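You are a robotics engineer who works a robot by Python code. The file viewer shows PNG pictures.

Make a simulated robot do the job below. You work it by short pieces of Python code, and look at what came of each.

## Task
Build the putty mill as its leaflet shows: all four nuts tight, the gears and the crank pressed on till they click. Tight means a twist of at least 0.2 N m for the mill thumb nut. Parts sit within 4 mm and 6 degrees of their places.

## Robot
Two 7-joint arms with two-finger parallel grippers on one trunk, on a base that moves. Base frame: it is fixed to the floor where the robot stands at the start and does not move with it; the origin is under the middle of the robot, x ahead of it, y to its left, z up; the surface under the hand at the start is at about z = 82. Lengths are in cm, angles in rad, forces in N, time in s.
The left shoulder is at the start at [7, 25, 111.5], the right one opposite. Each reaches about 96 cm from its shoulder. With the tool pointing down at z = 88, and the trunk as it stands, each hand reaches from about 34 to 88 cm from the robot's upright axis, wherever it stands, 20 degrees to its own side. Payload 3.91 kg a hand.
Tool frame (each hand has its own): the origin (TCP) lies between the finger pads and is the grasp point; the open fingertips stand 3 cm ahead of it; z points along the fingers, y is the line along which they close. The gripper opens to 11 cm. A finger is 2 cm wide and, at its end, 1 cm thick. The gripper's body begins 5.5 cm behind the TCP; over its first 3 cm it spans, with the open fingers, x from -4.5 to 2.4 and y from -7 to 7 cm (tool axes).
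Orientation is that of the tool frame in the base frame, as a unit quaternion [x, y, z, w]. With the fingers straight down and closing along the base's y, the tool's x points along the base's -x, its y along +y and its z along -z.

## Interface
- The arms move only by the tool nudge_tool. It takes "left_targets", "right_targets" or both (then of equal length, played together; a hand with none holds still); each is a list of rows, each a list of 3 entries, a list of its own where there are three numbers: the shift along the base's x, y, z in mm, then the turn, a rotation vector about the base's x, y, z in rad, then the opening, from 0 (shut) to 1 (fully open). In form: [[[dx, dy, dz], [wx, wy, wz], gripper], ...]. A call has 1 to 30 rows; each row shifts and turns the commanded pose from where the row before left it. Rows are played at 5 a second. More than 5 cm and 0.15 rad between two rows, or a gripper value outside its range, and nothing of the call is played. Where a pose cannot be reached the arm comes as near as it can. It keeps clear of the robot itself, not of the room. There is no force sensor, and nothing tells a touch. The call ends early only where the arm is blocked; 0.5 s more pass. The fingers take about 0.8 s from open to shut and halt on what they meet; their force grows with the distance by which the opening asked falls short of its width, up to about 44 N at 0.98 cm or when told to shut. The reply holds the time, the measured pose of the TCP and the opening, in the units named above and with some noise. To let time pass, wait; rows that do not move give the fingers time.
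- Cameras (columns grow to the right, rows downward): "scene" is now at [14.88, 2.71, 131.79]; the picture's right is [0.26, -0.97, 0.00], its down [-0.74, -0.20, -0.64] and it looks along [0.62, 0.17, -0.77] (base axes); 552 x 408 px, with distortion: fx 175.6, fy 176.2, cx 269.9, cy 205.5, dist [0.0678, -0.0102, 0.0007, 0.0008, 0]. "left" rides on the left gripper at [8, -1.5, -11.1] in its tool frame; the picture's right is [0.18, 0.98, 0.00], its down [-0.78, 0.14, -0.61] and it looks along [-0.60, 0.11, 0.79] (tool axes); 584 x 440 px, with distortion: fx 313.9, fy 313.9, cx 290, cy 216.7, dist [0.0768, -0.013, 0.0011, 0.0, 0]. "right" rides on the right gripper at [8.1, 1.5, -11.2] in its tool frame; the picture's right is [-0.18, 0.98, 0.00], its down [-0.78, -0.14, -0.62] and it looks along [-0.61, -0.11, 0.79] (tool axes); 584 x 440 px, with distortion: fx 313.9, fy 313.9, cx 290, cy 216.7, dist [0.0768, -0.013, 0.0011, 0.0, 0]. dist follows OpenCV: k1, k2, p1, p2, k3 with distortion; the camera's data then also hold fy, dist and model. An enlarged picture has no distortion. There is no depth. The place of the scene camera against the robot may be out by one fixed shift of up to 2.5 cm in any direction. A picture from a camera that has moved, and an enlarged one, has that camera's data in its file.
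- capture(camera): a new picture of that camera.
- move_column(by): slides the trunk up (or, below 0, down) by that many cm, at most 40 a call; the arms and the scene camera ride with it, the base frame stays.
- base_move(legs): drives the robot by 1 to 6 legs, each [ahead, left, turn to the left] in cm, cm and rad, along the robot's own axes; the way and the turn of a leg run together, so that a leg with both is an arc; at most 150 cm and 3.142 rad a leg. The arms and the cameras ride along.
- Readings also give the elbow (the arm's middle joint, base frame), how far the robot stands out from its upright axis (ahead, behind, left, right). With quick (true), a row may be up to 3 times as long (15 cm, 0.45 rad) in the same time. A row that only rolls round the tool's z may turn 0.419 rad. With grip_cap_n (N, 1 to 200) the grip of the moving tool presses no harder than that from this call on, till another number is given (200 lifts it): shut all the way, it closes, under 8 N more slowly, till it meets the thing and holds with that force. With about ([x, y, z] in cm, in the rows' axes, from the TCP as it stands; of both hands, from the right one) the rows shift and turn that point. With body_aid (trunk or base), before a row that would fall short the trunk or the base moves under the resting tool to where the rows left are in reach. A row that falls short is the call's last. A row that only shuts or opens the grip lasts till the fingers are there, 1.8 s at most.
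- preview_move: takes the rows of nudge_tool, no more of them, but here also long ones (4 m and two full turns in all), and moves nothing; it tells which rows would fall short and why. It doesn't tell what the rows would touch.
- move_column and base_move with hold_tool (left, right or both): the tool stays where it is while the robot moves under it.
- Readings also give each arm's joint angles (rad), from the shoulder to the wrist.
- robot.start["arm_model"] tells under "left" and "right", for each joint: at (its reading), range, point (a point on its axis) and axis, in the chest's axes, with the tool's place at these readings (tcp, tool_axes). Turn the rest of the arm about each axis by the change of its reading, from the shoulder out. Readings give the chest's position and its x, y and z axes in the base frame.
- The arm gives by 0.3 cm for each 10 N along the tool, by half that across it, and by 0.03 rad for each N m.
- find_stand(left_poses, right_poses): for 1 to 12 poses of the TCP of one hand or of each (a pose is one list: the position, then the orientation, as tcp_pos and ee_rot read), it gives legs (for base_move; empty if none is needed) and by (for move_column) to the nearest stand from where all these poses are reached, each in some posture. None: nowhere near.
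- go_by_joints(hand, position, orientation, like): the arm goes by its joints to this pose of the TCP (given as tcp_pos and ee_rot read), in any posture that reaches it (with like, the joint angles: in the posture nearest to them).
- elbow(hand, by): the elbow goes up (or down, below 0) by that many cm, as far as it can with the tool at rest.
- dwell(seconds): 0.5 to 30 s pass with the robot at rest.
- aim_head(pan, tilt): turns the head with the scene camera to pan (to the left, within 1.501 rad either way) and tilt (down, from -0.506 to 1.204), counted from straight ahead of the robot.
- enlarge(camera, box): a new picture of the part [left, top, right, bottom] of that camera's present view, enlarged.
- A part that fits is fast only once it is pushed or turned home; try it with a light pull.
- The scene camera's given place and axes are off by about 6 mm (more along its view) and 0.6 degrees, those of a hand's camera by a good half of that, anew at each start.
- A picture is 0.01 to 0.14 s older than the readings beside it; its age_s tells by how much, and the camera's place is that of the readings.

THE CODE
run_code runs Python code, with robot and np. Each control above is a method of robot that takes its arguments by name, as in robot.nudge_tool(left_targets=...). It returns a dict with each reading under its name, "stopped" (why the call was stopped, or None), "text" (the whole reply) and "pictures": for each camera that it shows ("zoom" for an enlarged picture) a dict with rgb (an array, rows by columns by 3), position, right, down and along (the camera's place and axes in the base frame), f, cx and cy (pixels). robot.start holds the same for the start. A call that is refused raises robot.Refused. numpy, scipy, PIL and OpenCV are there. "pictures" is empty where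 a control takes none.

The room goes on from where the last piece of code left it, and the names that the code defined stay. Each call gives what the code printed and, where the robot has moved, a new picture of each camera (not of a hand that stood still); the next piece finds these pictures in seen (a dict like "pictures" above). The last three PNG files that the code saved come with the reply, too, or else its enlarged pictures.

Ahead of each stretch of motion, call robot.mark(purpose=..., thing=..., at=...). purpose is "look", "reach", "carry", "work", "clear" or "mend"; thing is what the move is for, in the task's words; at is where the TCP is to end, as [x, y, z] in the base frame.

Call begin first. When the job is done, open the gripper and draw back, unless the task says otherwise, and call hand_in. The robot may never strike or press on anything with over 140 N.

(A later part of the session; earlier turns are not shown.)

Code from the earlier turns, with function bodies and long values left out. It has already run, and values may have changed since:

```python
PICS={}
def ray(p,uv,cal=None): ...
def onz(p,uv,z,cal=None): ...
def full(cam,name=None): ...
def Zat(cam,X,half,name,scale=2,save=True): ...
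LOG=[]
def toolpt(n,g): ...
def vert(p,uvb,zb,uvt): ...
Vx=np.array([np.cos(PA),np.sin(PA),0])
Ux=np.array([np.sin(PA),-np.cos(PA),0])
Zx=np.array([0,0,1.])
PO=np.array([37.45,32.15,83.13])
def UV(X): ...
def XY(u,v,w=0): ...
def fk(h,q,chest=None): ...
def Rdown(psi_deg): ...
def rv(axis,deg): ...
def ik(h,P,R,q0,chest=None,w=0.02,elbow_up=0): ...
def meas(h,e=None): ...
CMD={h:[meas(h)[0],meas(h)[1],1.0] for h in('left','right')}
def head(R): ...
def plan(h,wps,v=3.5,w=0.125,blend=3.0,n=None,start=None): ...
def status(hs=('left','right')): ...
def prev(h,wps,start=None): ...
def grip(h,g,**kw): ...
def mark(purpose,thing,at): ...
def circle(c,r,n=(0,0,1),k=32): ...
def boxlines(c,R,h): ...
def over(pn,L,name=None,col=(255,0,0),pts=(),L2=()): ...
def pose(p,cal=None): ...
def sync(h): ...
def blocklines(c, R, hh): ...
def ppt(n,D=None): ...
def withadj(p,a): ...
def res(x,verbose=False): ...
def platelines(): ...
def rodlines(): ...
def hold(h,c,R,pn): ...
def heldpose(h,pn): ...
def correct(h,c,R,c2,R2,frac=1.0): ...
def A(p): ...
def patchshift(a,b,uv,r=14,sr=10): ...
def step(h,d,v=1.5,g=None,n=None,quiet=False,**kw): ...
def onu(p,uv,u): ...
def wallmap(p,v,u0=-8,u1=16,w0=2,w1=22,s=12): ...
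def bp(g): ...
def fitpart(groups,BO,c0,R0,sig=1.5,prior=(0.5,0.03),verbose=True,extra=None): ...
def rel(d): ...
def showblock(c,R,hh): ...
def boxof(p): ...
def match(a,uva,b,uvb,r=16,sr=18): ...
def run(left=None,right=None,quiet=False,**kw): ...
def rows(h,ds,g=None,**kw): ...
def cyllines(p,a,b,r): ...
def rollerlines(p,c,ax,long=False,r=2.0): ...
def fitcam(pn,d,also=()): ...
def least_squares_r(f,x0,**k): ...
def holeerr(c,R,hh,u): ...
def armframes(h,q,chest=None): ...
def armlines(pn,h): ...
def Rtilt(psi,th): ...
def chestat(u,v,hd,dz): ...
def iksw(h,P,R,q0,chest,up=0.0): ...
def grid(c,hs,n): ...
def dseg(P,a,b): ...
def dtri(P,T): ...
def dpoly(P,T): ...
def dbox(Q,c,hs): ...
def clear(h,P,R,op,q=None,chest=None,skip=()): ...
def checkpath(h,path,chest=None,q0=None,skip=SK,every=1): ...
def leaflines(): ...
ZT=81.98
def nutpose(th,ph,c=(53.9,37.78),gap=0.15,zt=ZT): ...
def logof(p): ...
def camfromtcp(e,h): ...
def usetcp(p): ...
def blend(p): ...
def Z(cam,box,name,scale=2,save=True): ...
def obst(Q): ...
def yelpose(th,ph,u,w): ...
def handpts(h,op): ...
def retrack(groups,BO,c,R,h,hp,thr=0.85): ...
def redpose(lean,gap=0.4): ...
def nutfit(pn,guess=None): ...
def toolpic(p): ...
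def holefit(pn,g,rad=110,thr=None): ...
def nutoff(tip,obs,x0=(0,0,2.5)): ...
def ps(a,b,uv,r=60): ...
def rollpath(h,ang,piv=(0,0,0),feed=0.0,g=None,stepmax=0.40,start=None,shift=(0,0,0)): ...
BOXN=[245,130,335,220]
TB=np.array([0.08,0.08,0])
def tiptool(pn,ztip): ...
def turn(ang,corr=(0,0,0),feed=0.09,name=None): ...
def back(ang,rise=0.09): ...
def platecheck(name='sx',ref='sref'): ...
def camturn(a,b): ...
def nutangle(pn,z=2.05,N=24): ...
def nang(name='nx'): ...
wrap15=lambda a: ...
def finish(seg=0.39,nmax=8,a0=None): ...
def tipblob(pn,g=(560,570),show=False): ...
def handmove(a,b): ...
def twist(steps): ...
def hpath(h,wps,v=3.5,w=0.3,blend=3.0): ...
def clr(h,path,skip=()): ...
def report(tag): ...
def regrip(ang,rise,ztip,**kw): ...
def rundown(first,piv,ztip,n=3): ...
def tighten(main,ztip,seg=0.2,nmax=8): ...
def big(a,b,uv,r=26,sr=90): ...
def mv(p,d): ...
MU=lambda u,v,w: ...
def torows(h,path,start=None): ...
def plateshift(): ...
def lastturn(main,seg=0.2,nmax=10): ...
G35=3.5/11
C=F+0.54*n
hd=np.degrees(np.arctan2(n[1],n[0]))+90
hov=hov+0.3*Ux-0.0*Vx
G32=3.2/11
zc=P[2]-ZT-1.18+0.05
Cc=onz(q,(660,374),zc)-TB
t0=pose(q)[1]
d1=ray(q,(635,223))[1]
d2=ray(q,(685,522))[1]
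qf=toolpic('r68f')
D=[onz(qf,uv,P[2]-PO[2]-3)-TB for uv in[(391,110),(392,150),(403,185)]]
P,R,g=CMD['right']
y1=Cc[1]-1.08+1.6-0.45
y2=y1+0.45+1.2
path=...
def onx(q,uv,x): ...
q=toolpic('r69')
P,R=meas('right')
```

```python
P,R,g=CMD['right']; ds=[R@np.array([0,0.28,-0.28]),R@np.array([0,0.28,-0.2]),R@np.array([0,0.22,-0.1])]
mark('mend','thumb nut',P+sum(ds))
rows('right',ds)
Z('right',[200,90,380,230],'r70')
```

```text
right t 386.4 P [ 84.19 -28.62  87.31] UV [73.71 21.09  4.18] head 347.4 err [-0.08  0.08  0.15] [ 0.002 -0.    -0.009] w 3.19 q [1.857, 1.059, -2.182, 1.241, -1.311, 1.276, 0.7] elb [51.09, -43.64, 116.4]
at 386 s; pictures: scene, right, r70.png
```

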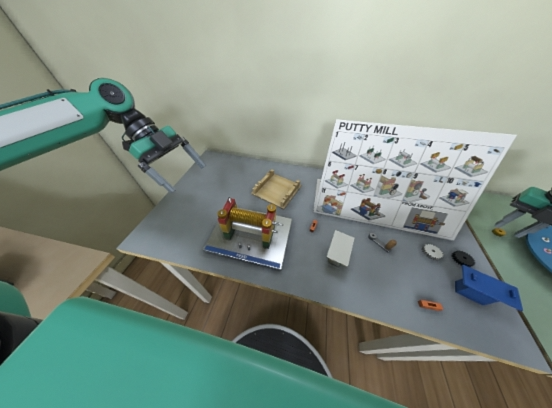

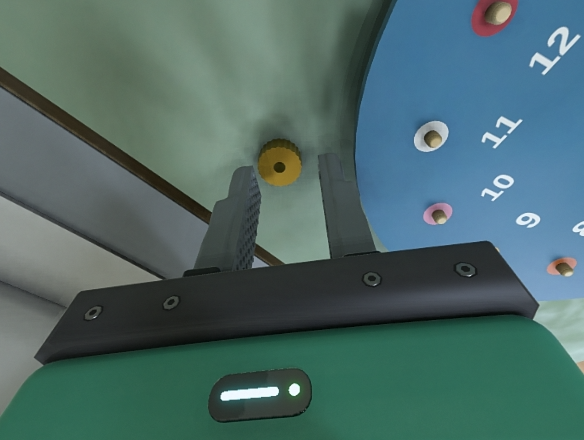

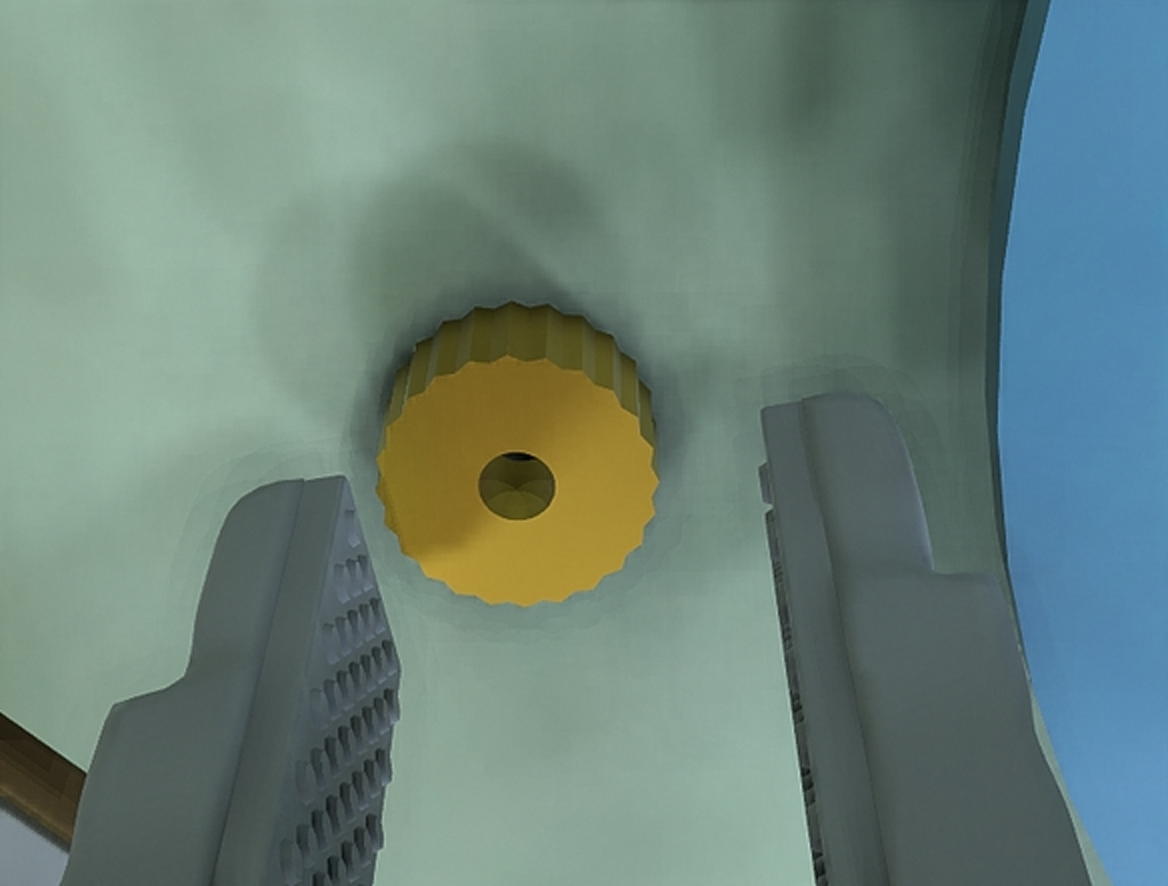

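```python
q=toolpic('r70'); e=holefit('r70',(517,485),55); print(e); P,R=meas('right'); z0=P[2]-ZT-1.08
for z in(z0-0.2,z0,z0+0.2): print(z,onz(q,e[0][0],z)-TB,np.linalg.norm(onz(q,(376,487),z)-onz(q,(660,478),z)))
X=onz(q,e[0][0],z0)-TB
P,R,g=CMD['right']; d=R@np.array([X[0],X[1],0]); dz=PO[2]+1.88-P[2]; print(d,dz)
mark('reach','thumb nut',P+d+dz*Zx)
rows('right',[0.8*d+0.1*dz*Zx,0.2*d+0.35*dz*Zx,0.35*dz*Zx,0.2*dz*Zx])
Z('right',BOXN,'r71a'); e=holefit('r71a',(562,560),90); print(e)
```

```text
(((516.3355102539062, 485.9606628417969), (67.74527740478516, 77.00479125976562), 95.65225219726562), np.float64(1.0))
4.049999999999998 [ 0.0961 -0.4893  4.05  ] 2.4655230475841434
4.249999999999998 [-0.0114 -0.5167  4.25  ] 2.497532925098796
4.449999999999998 [-0.119 -0.544  4.45 ] 2.529542802613449
[0.0974 0.5075 0.    ] -2.1500000000000057
right t 387.6 P [ 84.13 -28.15  85.13] UV [73.25 21.2   2.  ] head 347.4 err [-0.24  0.04  0.12] [ 0.002  0.002 -0.009] w 3.19 q [1.812, 1.042, -2.178, 1.23, -1.309, 1.239, 0.705] elb [52.05, -42.86, 115.72]
(((577.0724487304688, 547.7291259765625), (112.62627410888672, 132.45449829101562), 90.64042663574219), np.float64(1.0))
at 388 s; pictures: scene, right, r71a.png
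```

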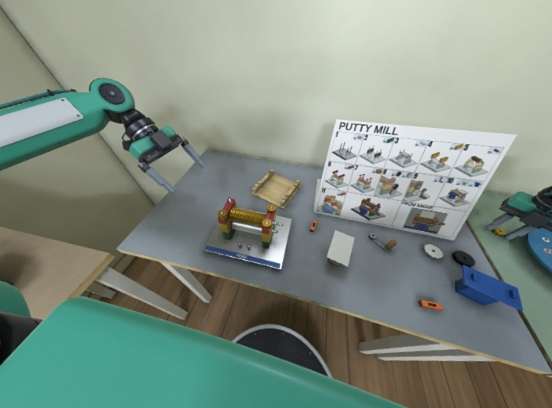

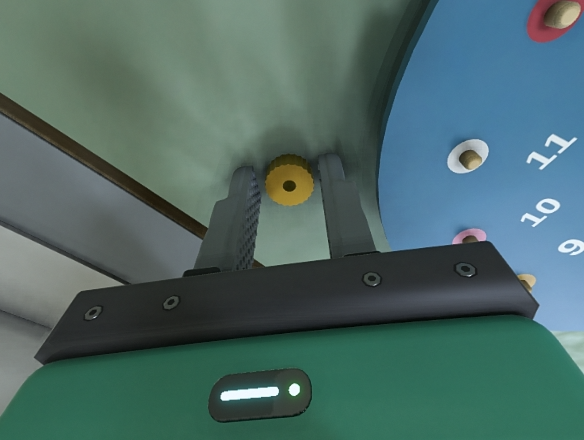

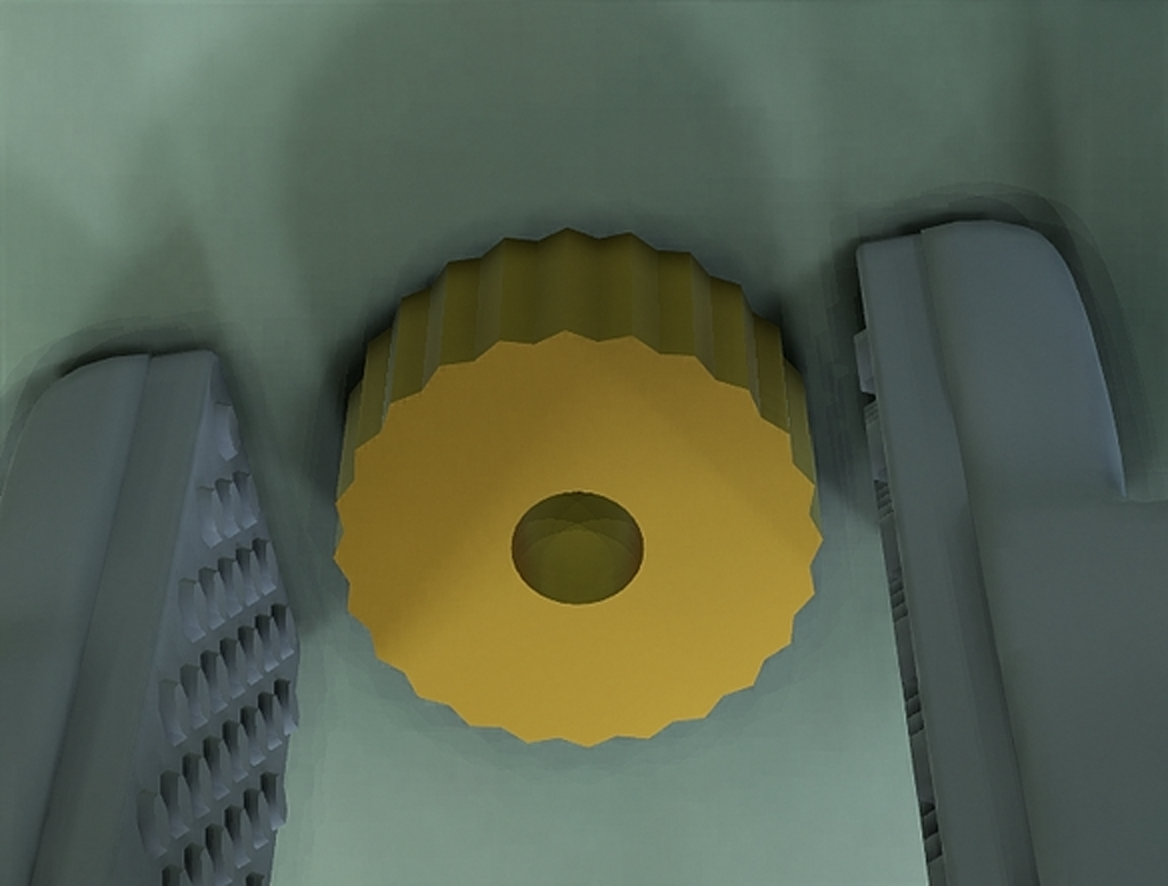

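```python
grip('right',0.0,grip_cap_n=15)
Z('right',BOXN,'r71b',save=False); print(holefit('r71b',(565,548),90))
mark('carry','thumb nut',XY(-7.45,2.36,14.3))
rows('right',[0.3*Zx,0.6*Zx,0.6*Zx])
Z('right',BOXN,'r71'); print(holefit('r71',(565,548),90)); Zat('scene',CMD['right'][0]-2*Zx,6,'s71')
```

```text
right t 388.8 P [ 84.15 -28.2   85.14] UV [73.3  21.2   2.01] head 347.4 err [-0.22 -0.01  0.13] [ 0.003  0.006 -0.009] w 2.27 q [1.81, 1.042, -2.178, 1.225, -1.307, 1.243, 0.702] elb [52.09, -43.07, 115.85]
(((561.7440795898438, 546.263427734375), (112.68598937988281, 132.6090545654297), 91.35039520263672), np.float64(1.0))
right t 389.9 P [ 84.22 -28.21  86.58] UV [73.34 21.27  3.45] head 347.5 err [-0.15 -0.02  0.07] [ 0.001  0.006 -0.007] w 2.26 q [1.834, 1.047, -2.171, 1.236, -1.312, 1.271, 0.707] elb [51.54, -43.09, 116.27]
(((561.7269287109375, 546.4065551757812), (112.37024688720703, 132.66441345214844), 91.33573150634766), np.float64(1.0))
at 390 s; pictures: scene, right, r71.png, s71.png
```

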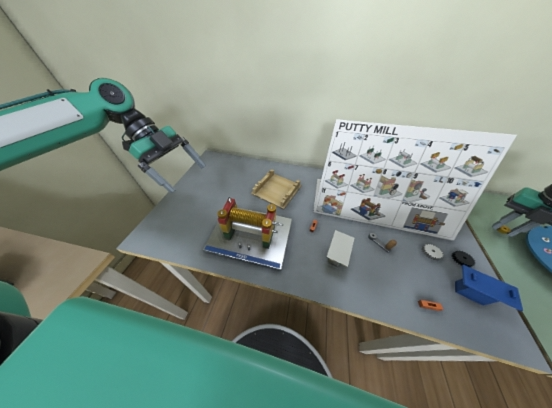

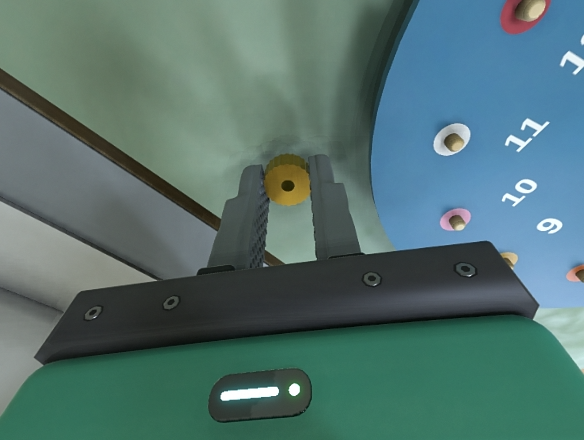

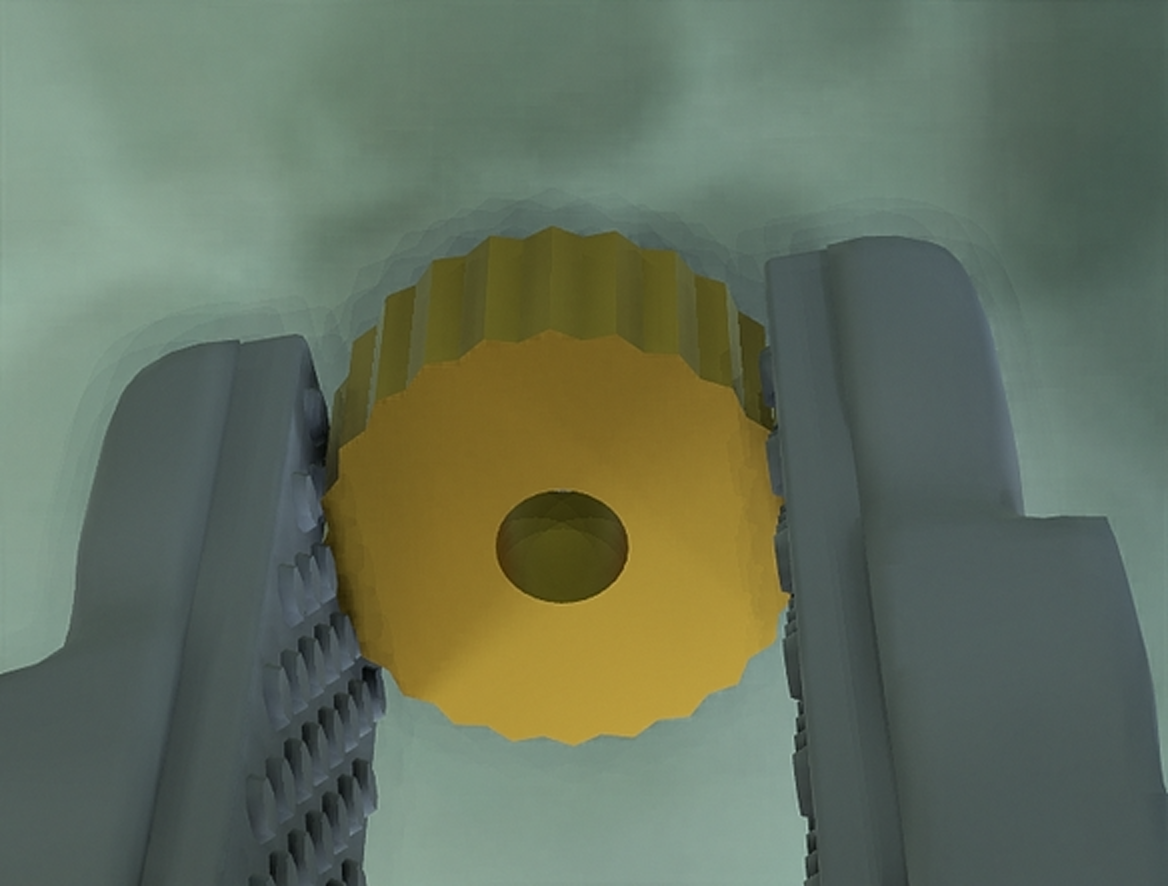

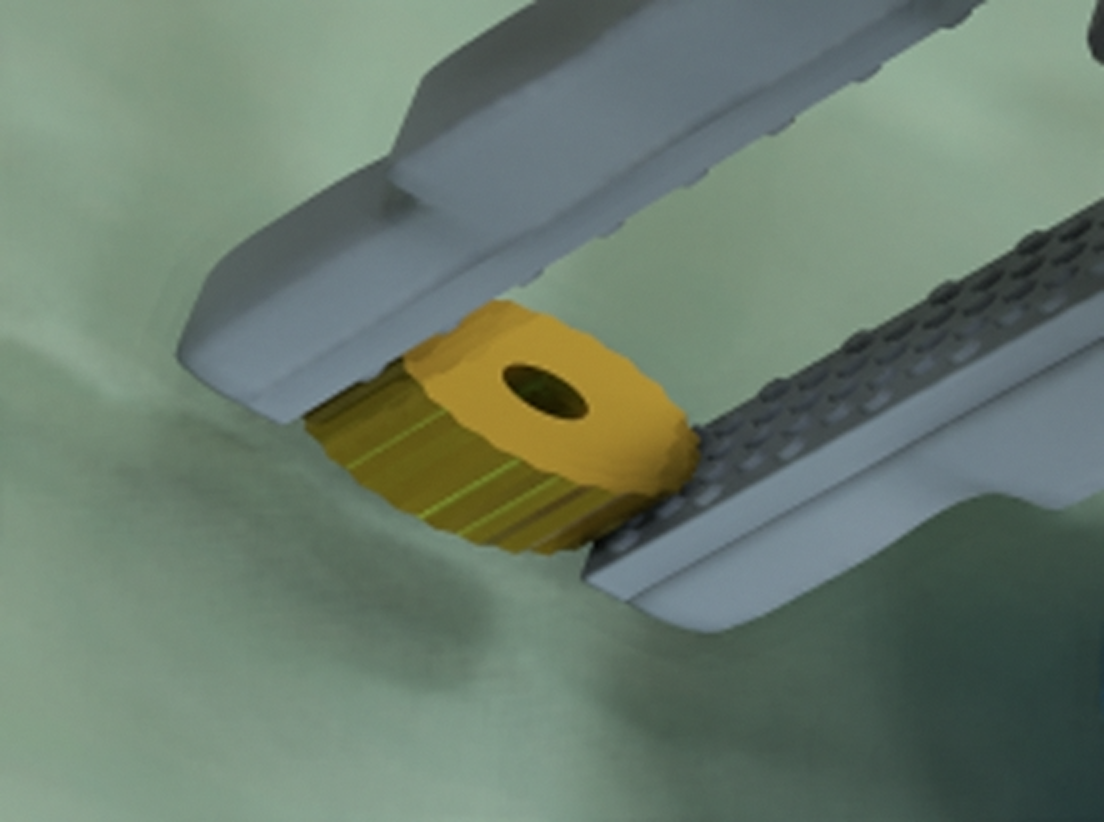

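```python
P,R,g=CMD['right']; h0=(head(R)+180)%360-180; tgt=XY(-7.58,2.40,16.45)
path=hpath('right',[(P,h0,0),(XY(71.5,19,7.5),h0+8,0),(XY(66,10,8.5),15,0),(XY(54,8,9),50,0)],v=2.2,w=0.11,blend=2.0)
print(len(path),clr('right',path[1:],skip=[('finger','nut4')]))
mark('carry','thumb nut',tgt-2.2*Zx)
run(right=path)
Z('right',BOXN,'r72'); e=holefit('r72',(565,548),90); print(e)
if LOG[-1]['right_gripper_width']>2.1 and abs(e[0][0][1]-546.4)<4:
    path=hpath('right',[(CMD['right'][0],50,0),(XY(42,7,12),80,0),(XY(14,3.5,17.5),155,0),(XY(-4.5,2.4,18),201,0),(tgt,205,0)],v=3.2,w=0.13,blend=2.5)
    print(len(path),clr('right',path[1:]))
    run(right=path)
    c=MU(-6.2,2.6,12.5)
    Zat('right',c,5,'r73'); Zat('left',c,3.5,'l73'); Zat('scene',c,7,'s73')
```

```text
15 [(2.02, 'finger', 'blue'), (2.92, 'finger', 'dial'), (5.39, 'cam', 'leaf'), (5.44, 'finger', 'gears'), (6.49, 'cam', 'gus51')]
right t 393.4 P [ 64.68 -15.15  91.97] UV [54.    7.91  8.84] head 49.7 err [-0.09 -0.04 -0.16] [ 0.004  0.002 -0.005] w 2.26 q [1.972, 1.194, -2.056, 2.005, -1.484, 1.407, 0.281] elb [47.63, -47.84, 116.93]
(((561.66748046875, 547.0841064453125), (112.15888977050781, 132.7672119140625), 92.8890380859375), np.float64(0.8194444444444444))
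24 [(1.15, 'finger', 'mill'), (2.77, 'finger', 'blue'), (5.1, 'finger', 'crank'), (6.19, 'finger', 'white'), (6.65, 'finger', 'gears')]
right t 399.2 P [36.89 39.98 99.53] UV [-7.49  2.36 16.4 ] head 204.6 err [-0.   -0.1  -0.05] [ 0.004  0.001 -0.007] w 2.26 q [1.812, -0.243, -1.621, 1.386, -1.325, 1.503, -1.578] elb [50.28, 5.13, 120.65]
at 399 s; pictures: scene, right, r73.png, l73.png, s73.png
```

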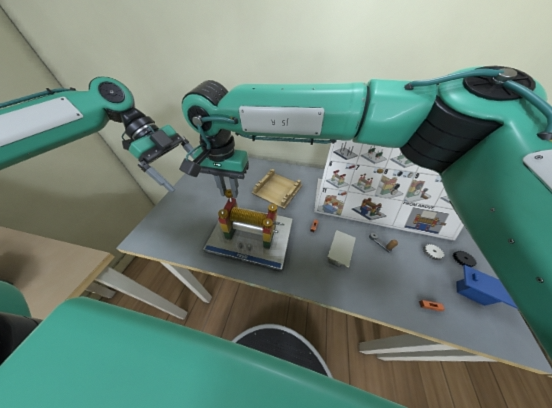

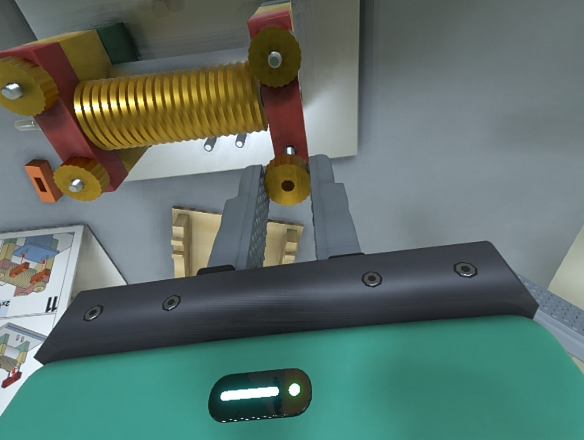

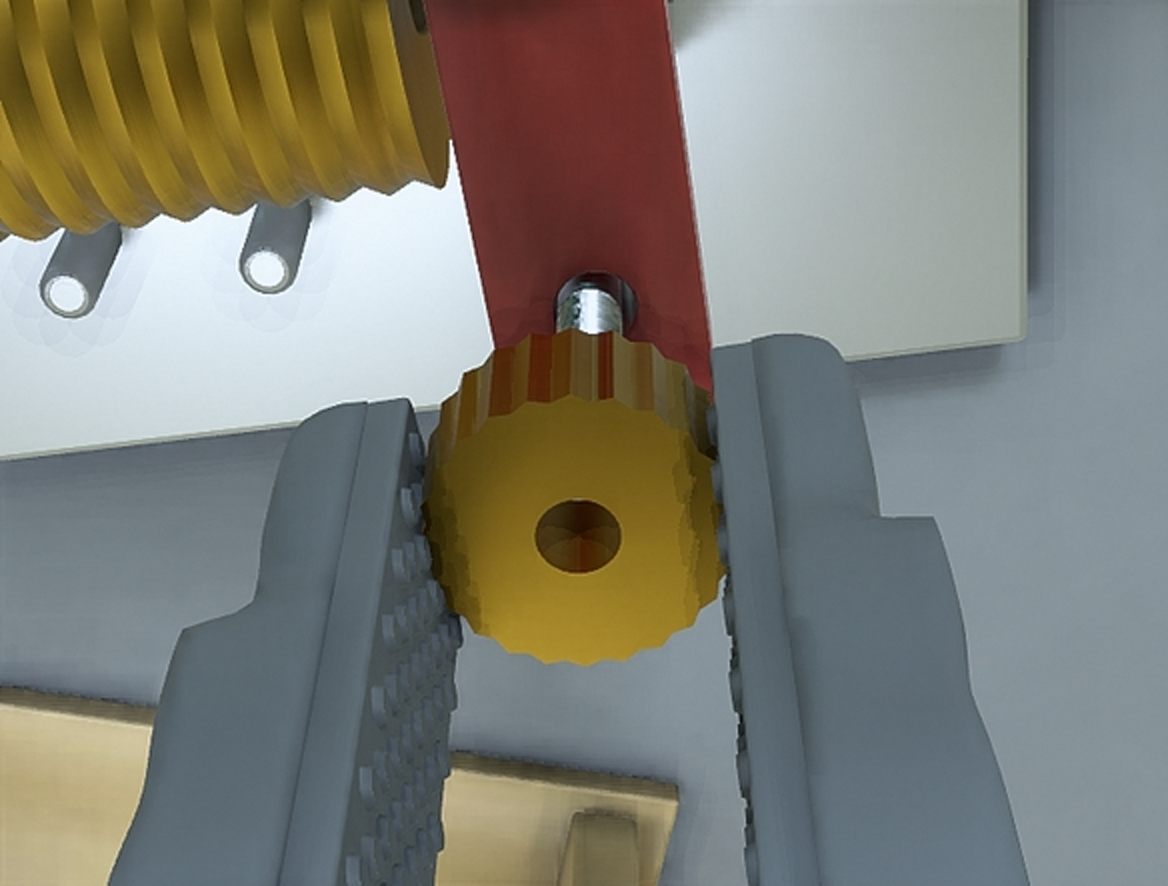

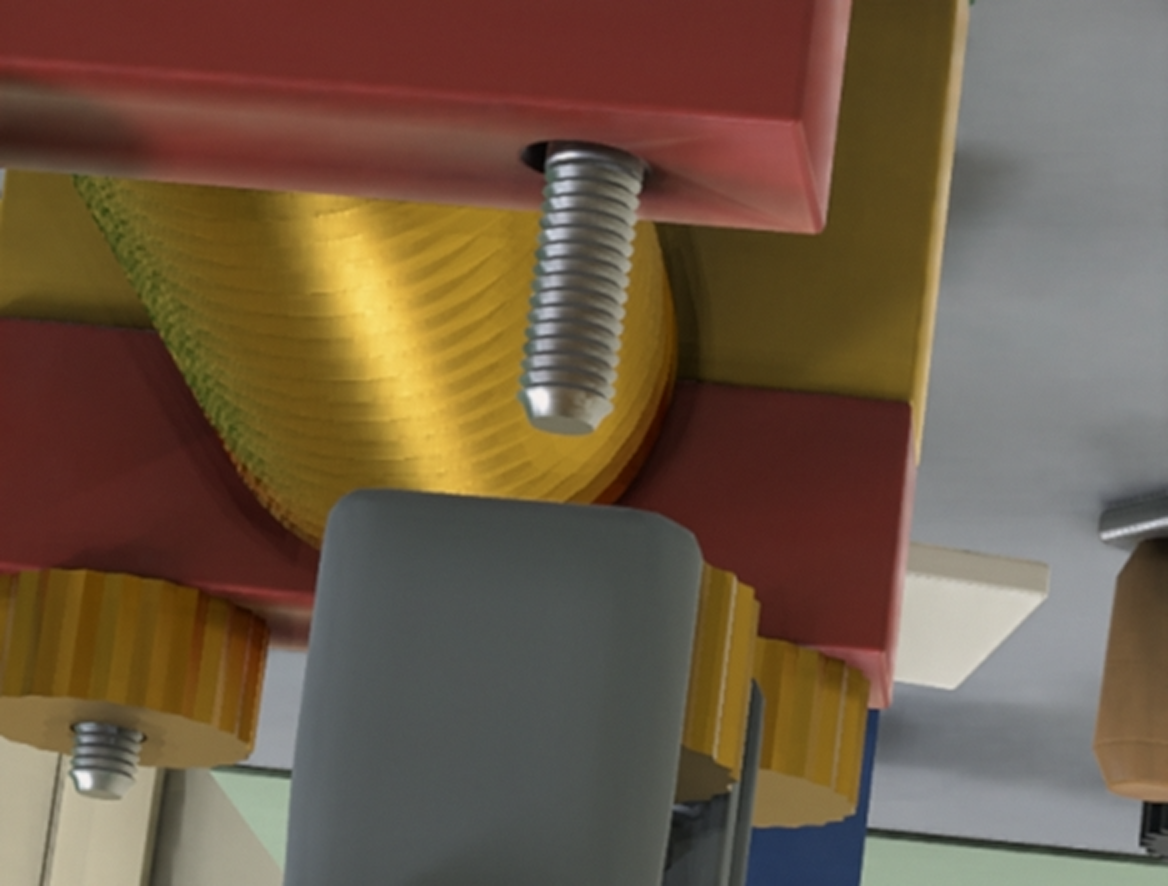

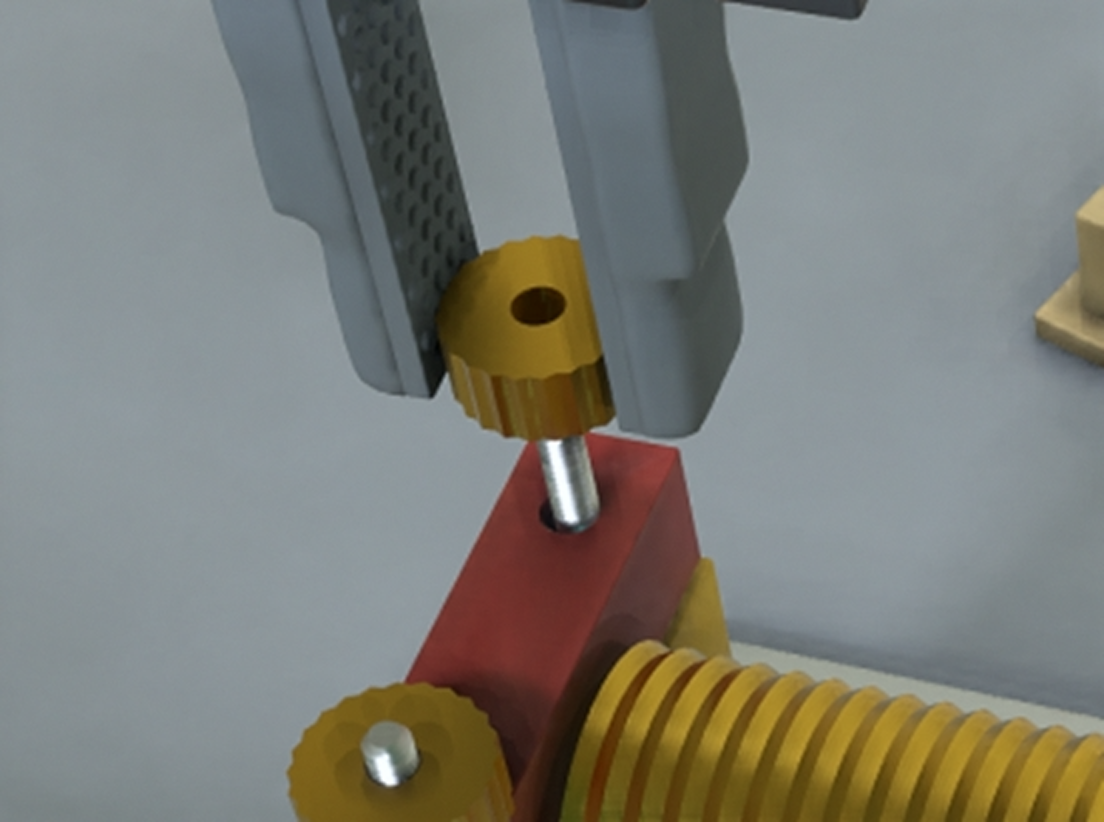

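```python
tipBL=UV(MU(-6.2,2.6,12.08))
off=nutoff(tuple(tipBL),[('s73',('axis',(562,446)),[('hole',(538,305))]),('r73',('axis',(589,320)),[('hole',(578.5,535.5))]),('l73',(565,424),[('edge_bot',(760,603)),('edge_top',(739,782))])]); print(off)
```

```text
(array([0.0926, 0.041 , 2.0328]), array([-0.004,  0.003, -0.001,  0.005, -0.002, -0.005]))
at 399 s; pictures: none, as the robot has not moved
```

```python
mark('carry','thumb nut',CMD['right'][0]-2.14*Zx)
rows('right',[-0.3*Zx-0.04*Vx-0.11*Ux,-0.35*Zx,-0.25*Zx,-0.2*Zx,-0.15*Zx,-0.15*Zx])
Zat('left',c,3.5,'l74'); Z('right',BOXN,'r74')
print(holefit('r74',(562,547),90))
```

```text
right t 400.6 P [36.73 40.18 98.58] UV [-7.73  2.29 15.45] head 204.5 err [-0.08  0.01  0.4 ] [ 0.002 -0.002 -0.009] w 2.26 q [1.81, -0.253, -1.646, 1.381, -1.321, 1.484, -1.578] elb [49.98, 5.3, 120.56]
(((561.4710083007812, 546.5302124023438), (112.7112045288086, 132.3793487548828), 91.05206298828125), np.float64(1.0))
at 401 s; pictures: scene, right, l74.png, r74.png
```

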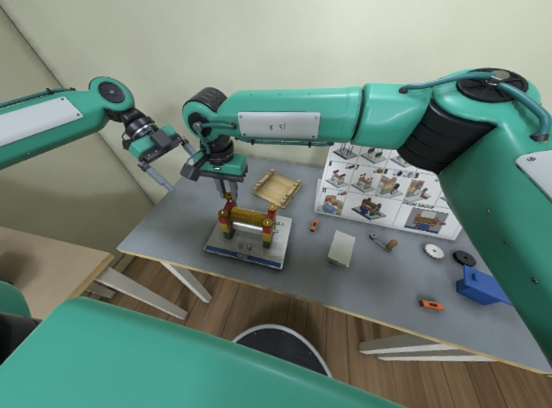

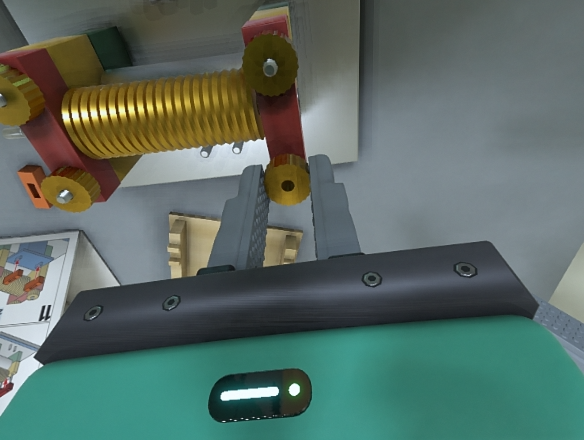

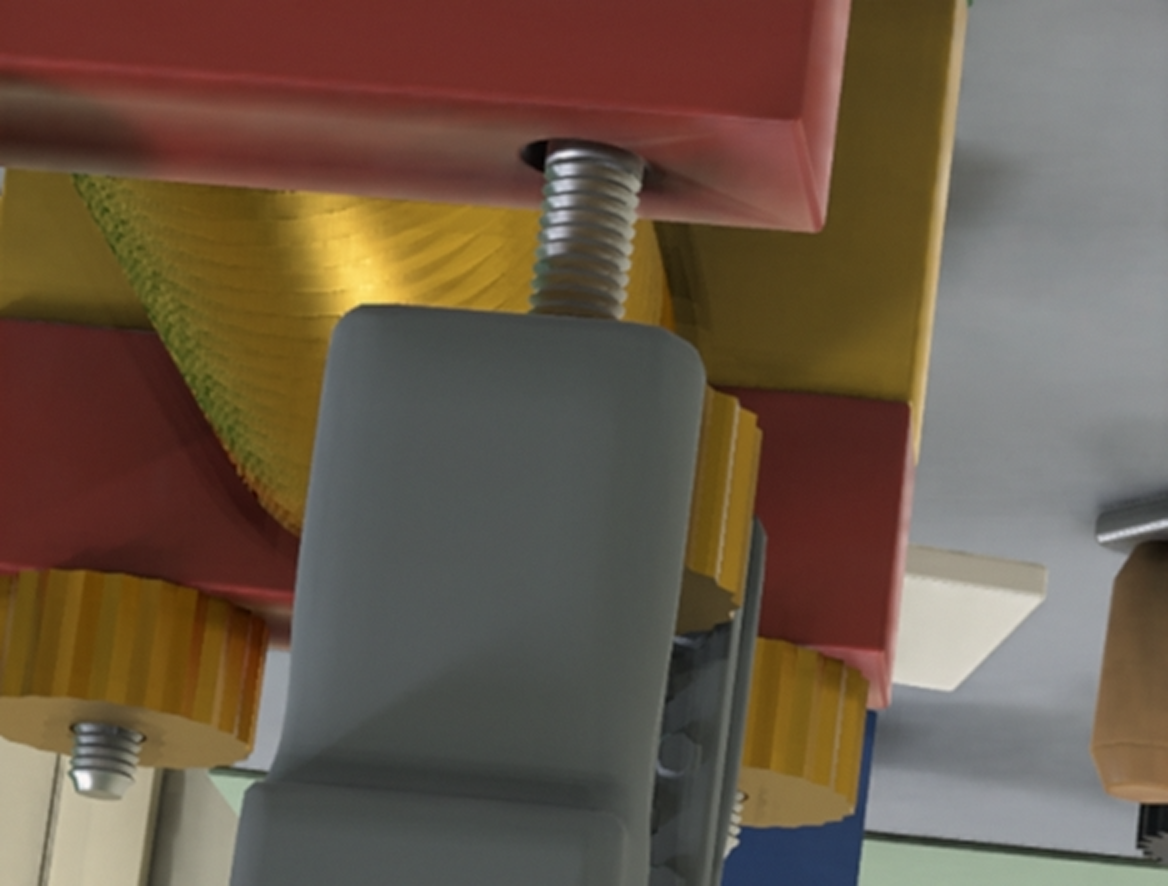

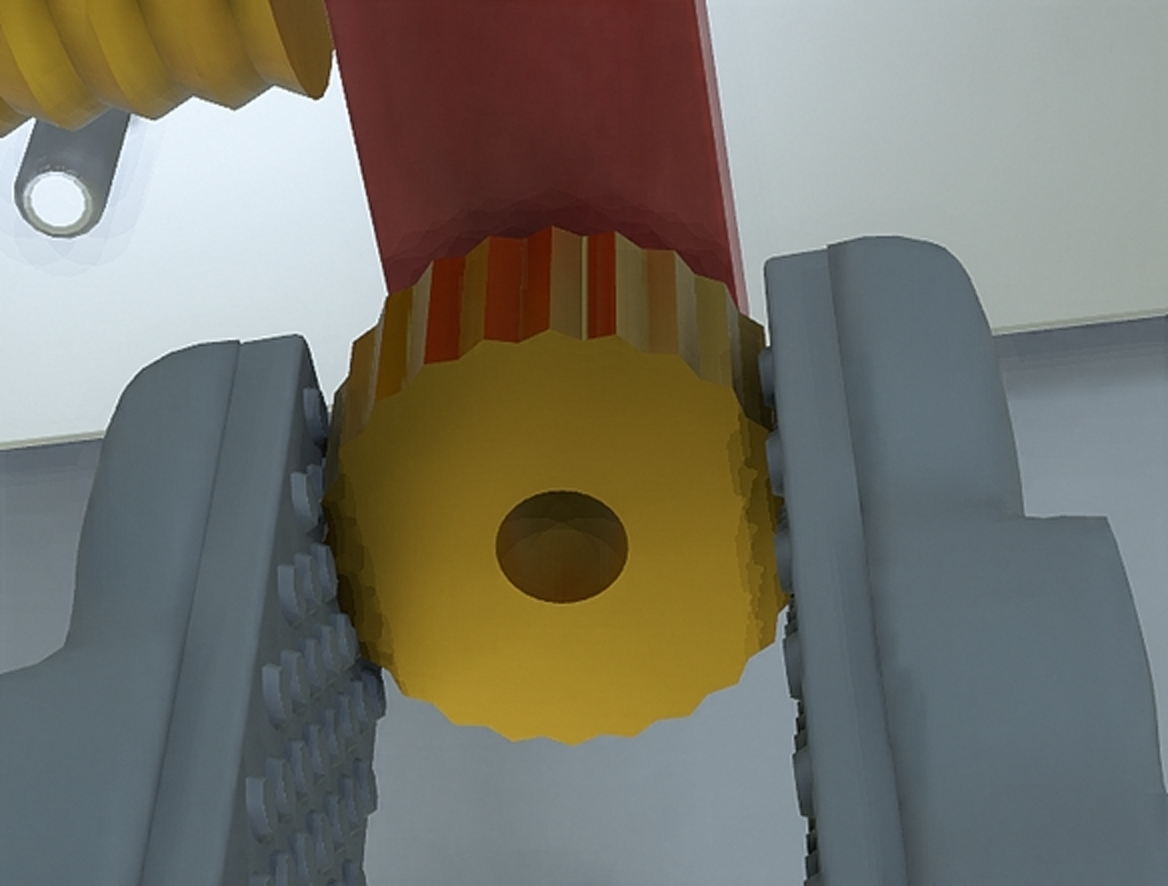

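```python
Zat('scene',c,7,'s74'); e=holefit('s74',(535,362),40); print(e, patchshift(PICS['s73'],PICS['s74'],(390,750),50,20), patchshift(PICS['l73'],PICS['l74'],(590,180),50,20))
sh=patchshift(PICS['s73'],PICS['s74'],(390,750),50,20)[0]
print(nutoff(tuple(tipBL),[('s74',('axis',(562+sh[0],446+sh[1])),[('hole',e[0][0])]),('l74',(565,424),[('edge_bot',(763,430)),('edge_top',(740,606))])]))
```

```text
(((535.1808471679688, 364.7165222167969), (37.620723724365234, 54.69123077392578), 79.64456939697266), np.float64(0.9861111111111112)) (array([-0.56, -1.49], dtype=float32), 0.99) (array([-0.34, -1.38], dtype=float32), 0.98)
(array([-0.072 , -0.0541,  1.0097]), array([-0.   ,  0.008,  0.004, -0.008, -0.004]))
at 401 s; pictures: s74.png
```

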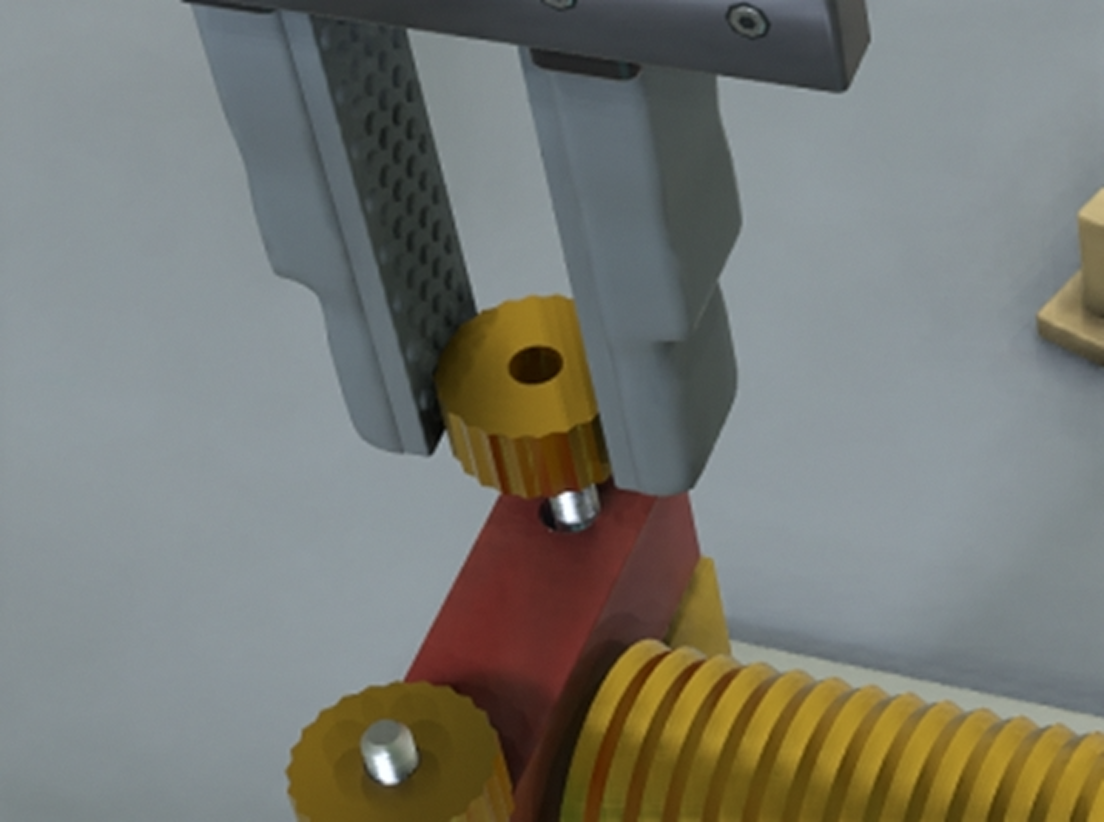

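```python
mark('carry','thumb nut',CMD['right'][0]-0.74*Zx)
s_=0.04*Ux+0.03*Vx
rows('right',[0.3*Zx+s_,s_,-0.15*Zx,-0.15*Zx])
Zat('left',c,3.5,'l75'); Z('right',BOXN,'r75'); Zat('scene',c,7,'s75',save=False); print(holefit('s75',(540,375),40))
```

```text
right t 401.7 P [36.78 40.19 98.12] UV [-7.72  2.34 14.99] head 204.5 err [-0.12  0.07 -0.06] [ 0.     0.    -0.009] w 2.26 q [1.806, -0.253, -1.649, 1.381, -1.323, 1.482, -1.58] elb [50.04, 5.45, 120.3]
(((541.520751953125, 378.06768798828125), (38.09901428222656, 54.45018768310547), 78.0635757446289), np.float64(1.0))
at 402 s; pictures: scene, l75.png, r75.png
```

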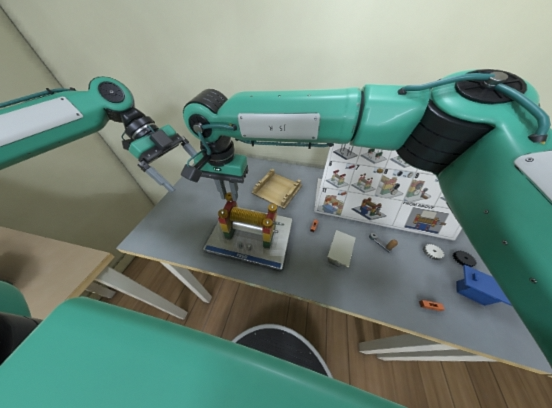

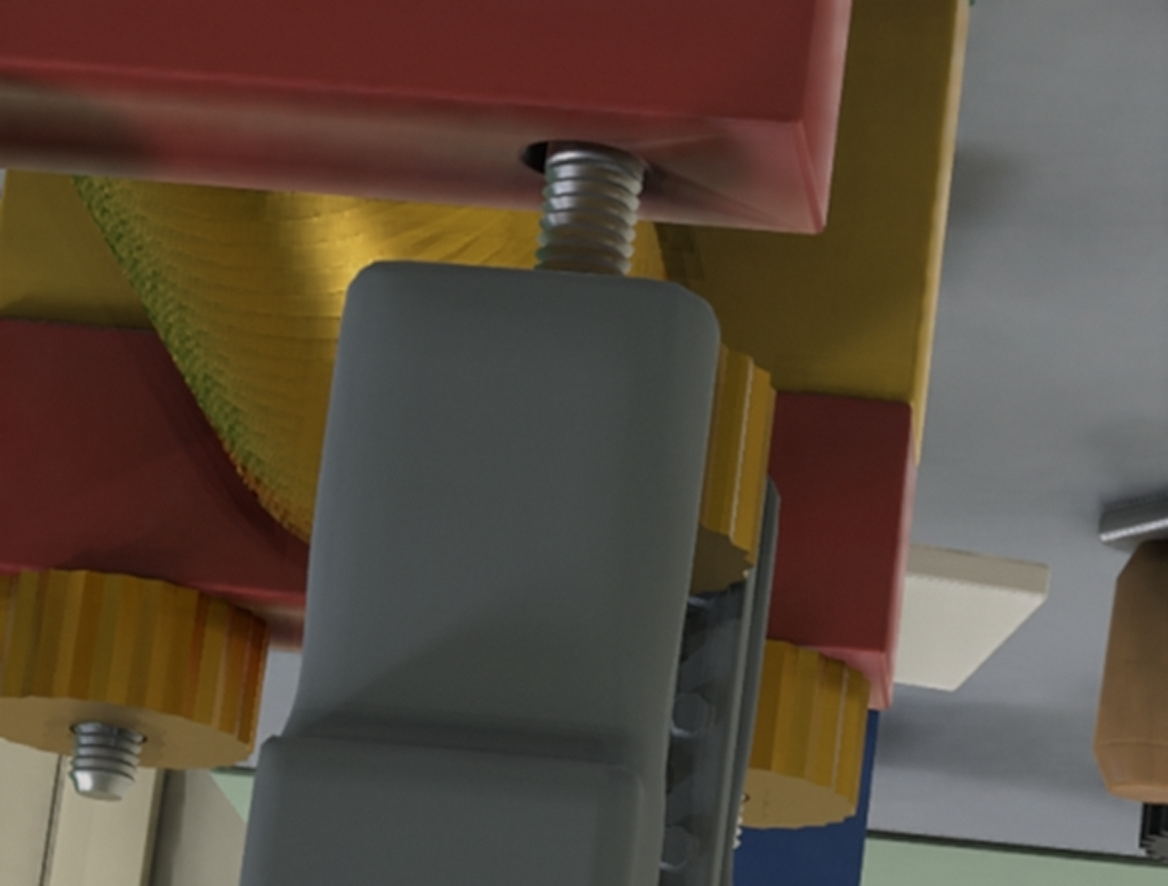

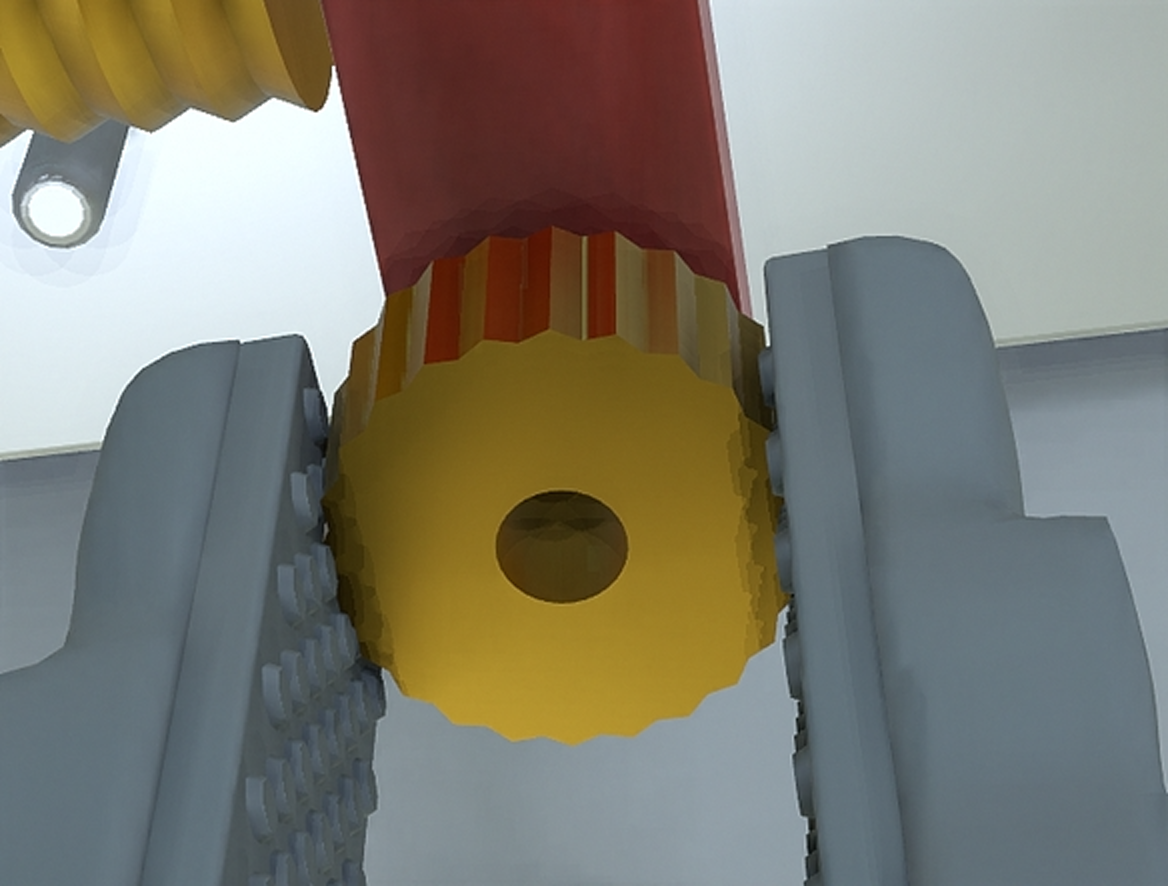

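```python
mark('carry','thumb nut',CMD['right'][0]-0.87*Zx)
rows('right',[-0.22*Zx,-0.25*Zx,-0.2*Zx,-0.12*Zx,-0.08*Zx])
Z('right',BOXN,'r76'); Zat('left',c,3.5,'l76'); print(tipblob('r76'),nang())
```

```text
right t 402.9 P [36.83 40.12 97.46] UV [-7.64  2.36 14.33] head 204.6 err [-0.07  0.    0.15] [-0.002  0.002 -0.007] w 2.27 q [1.794, -0.253, -1.66, 1.384, -1.332, 1.471, -1.578] elb [50.32, 5.47, 119.78]
(np.float64(30.581541306659798), np.int32(497), np.int32(485), np.int32(128), np.int32(112), array([561.9375, 539.4799])) 7.282211424403884
at 403 s; pictures: scene, right, r76.png, l76.png
```

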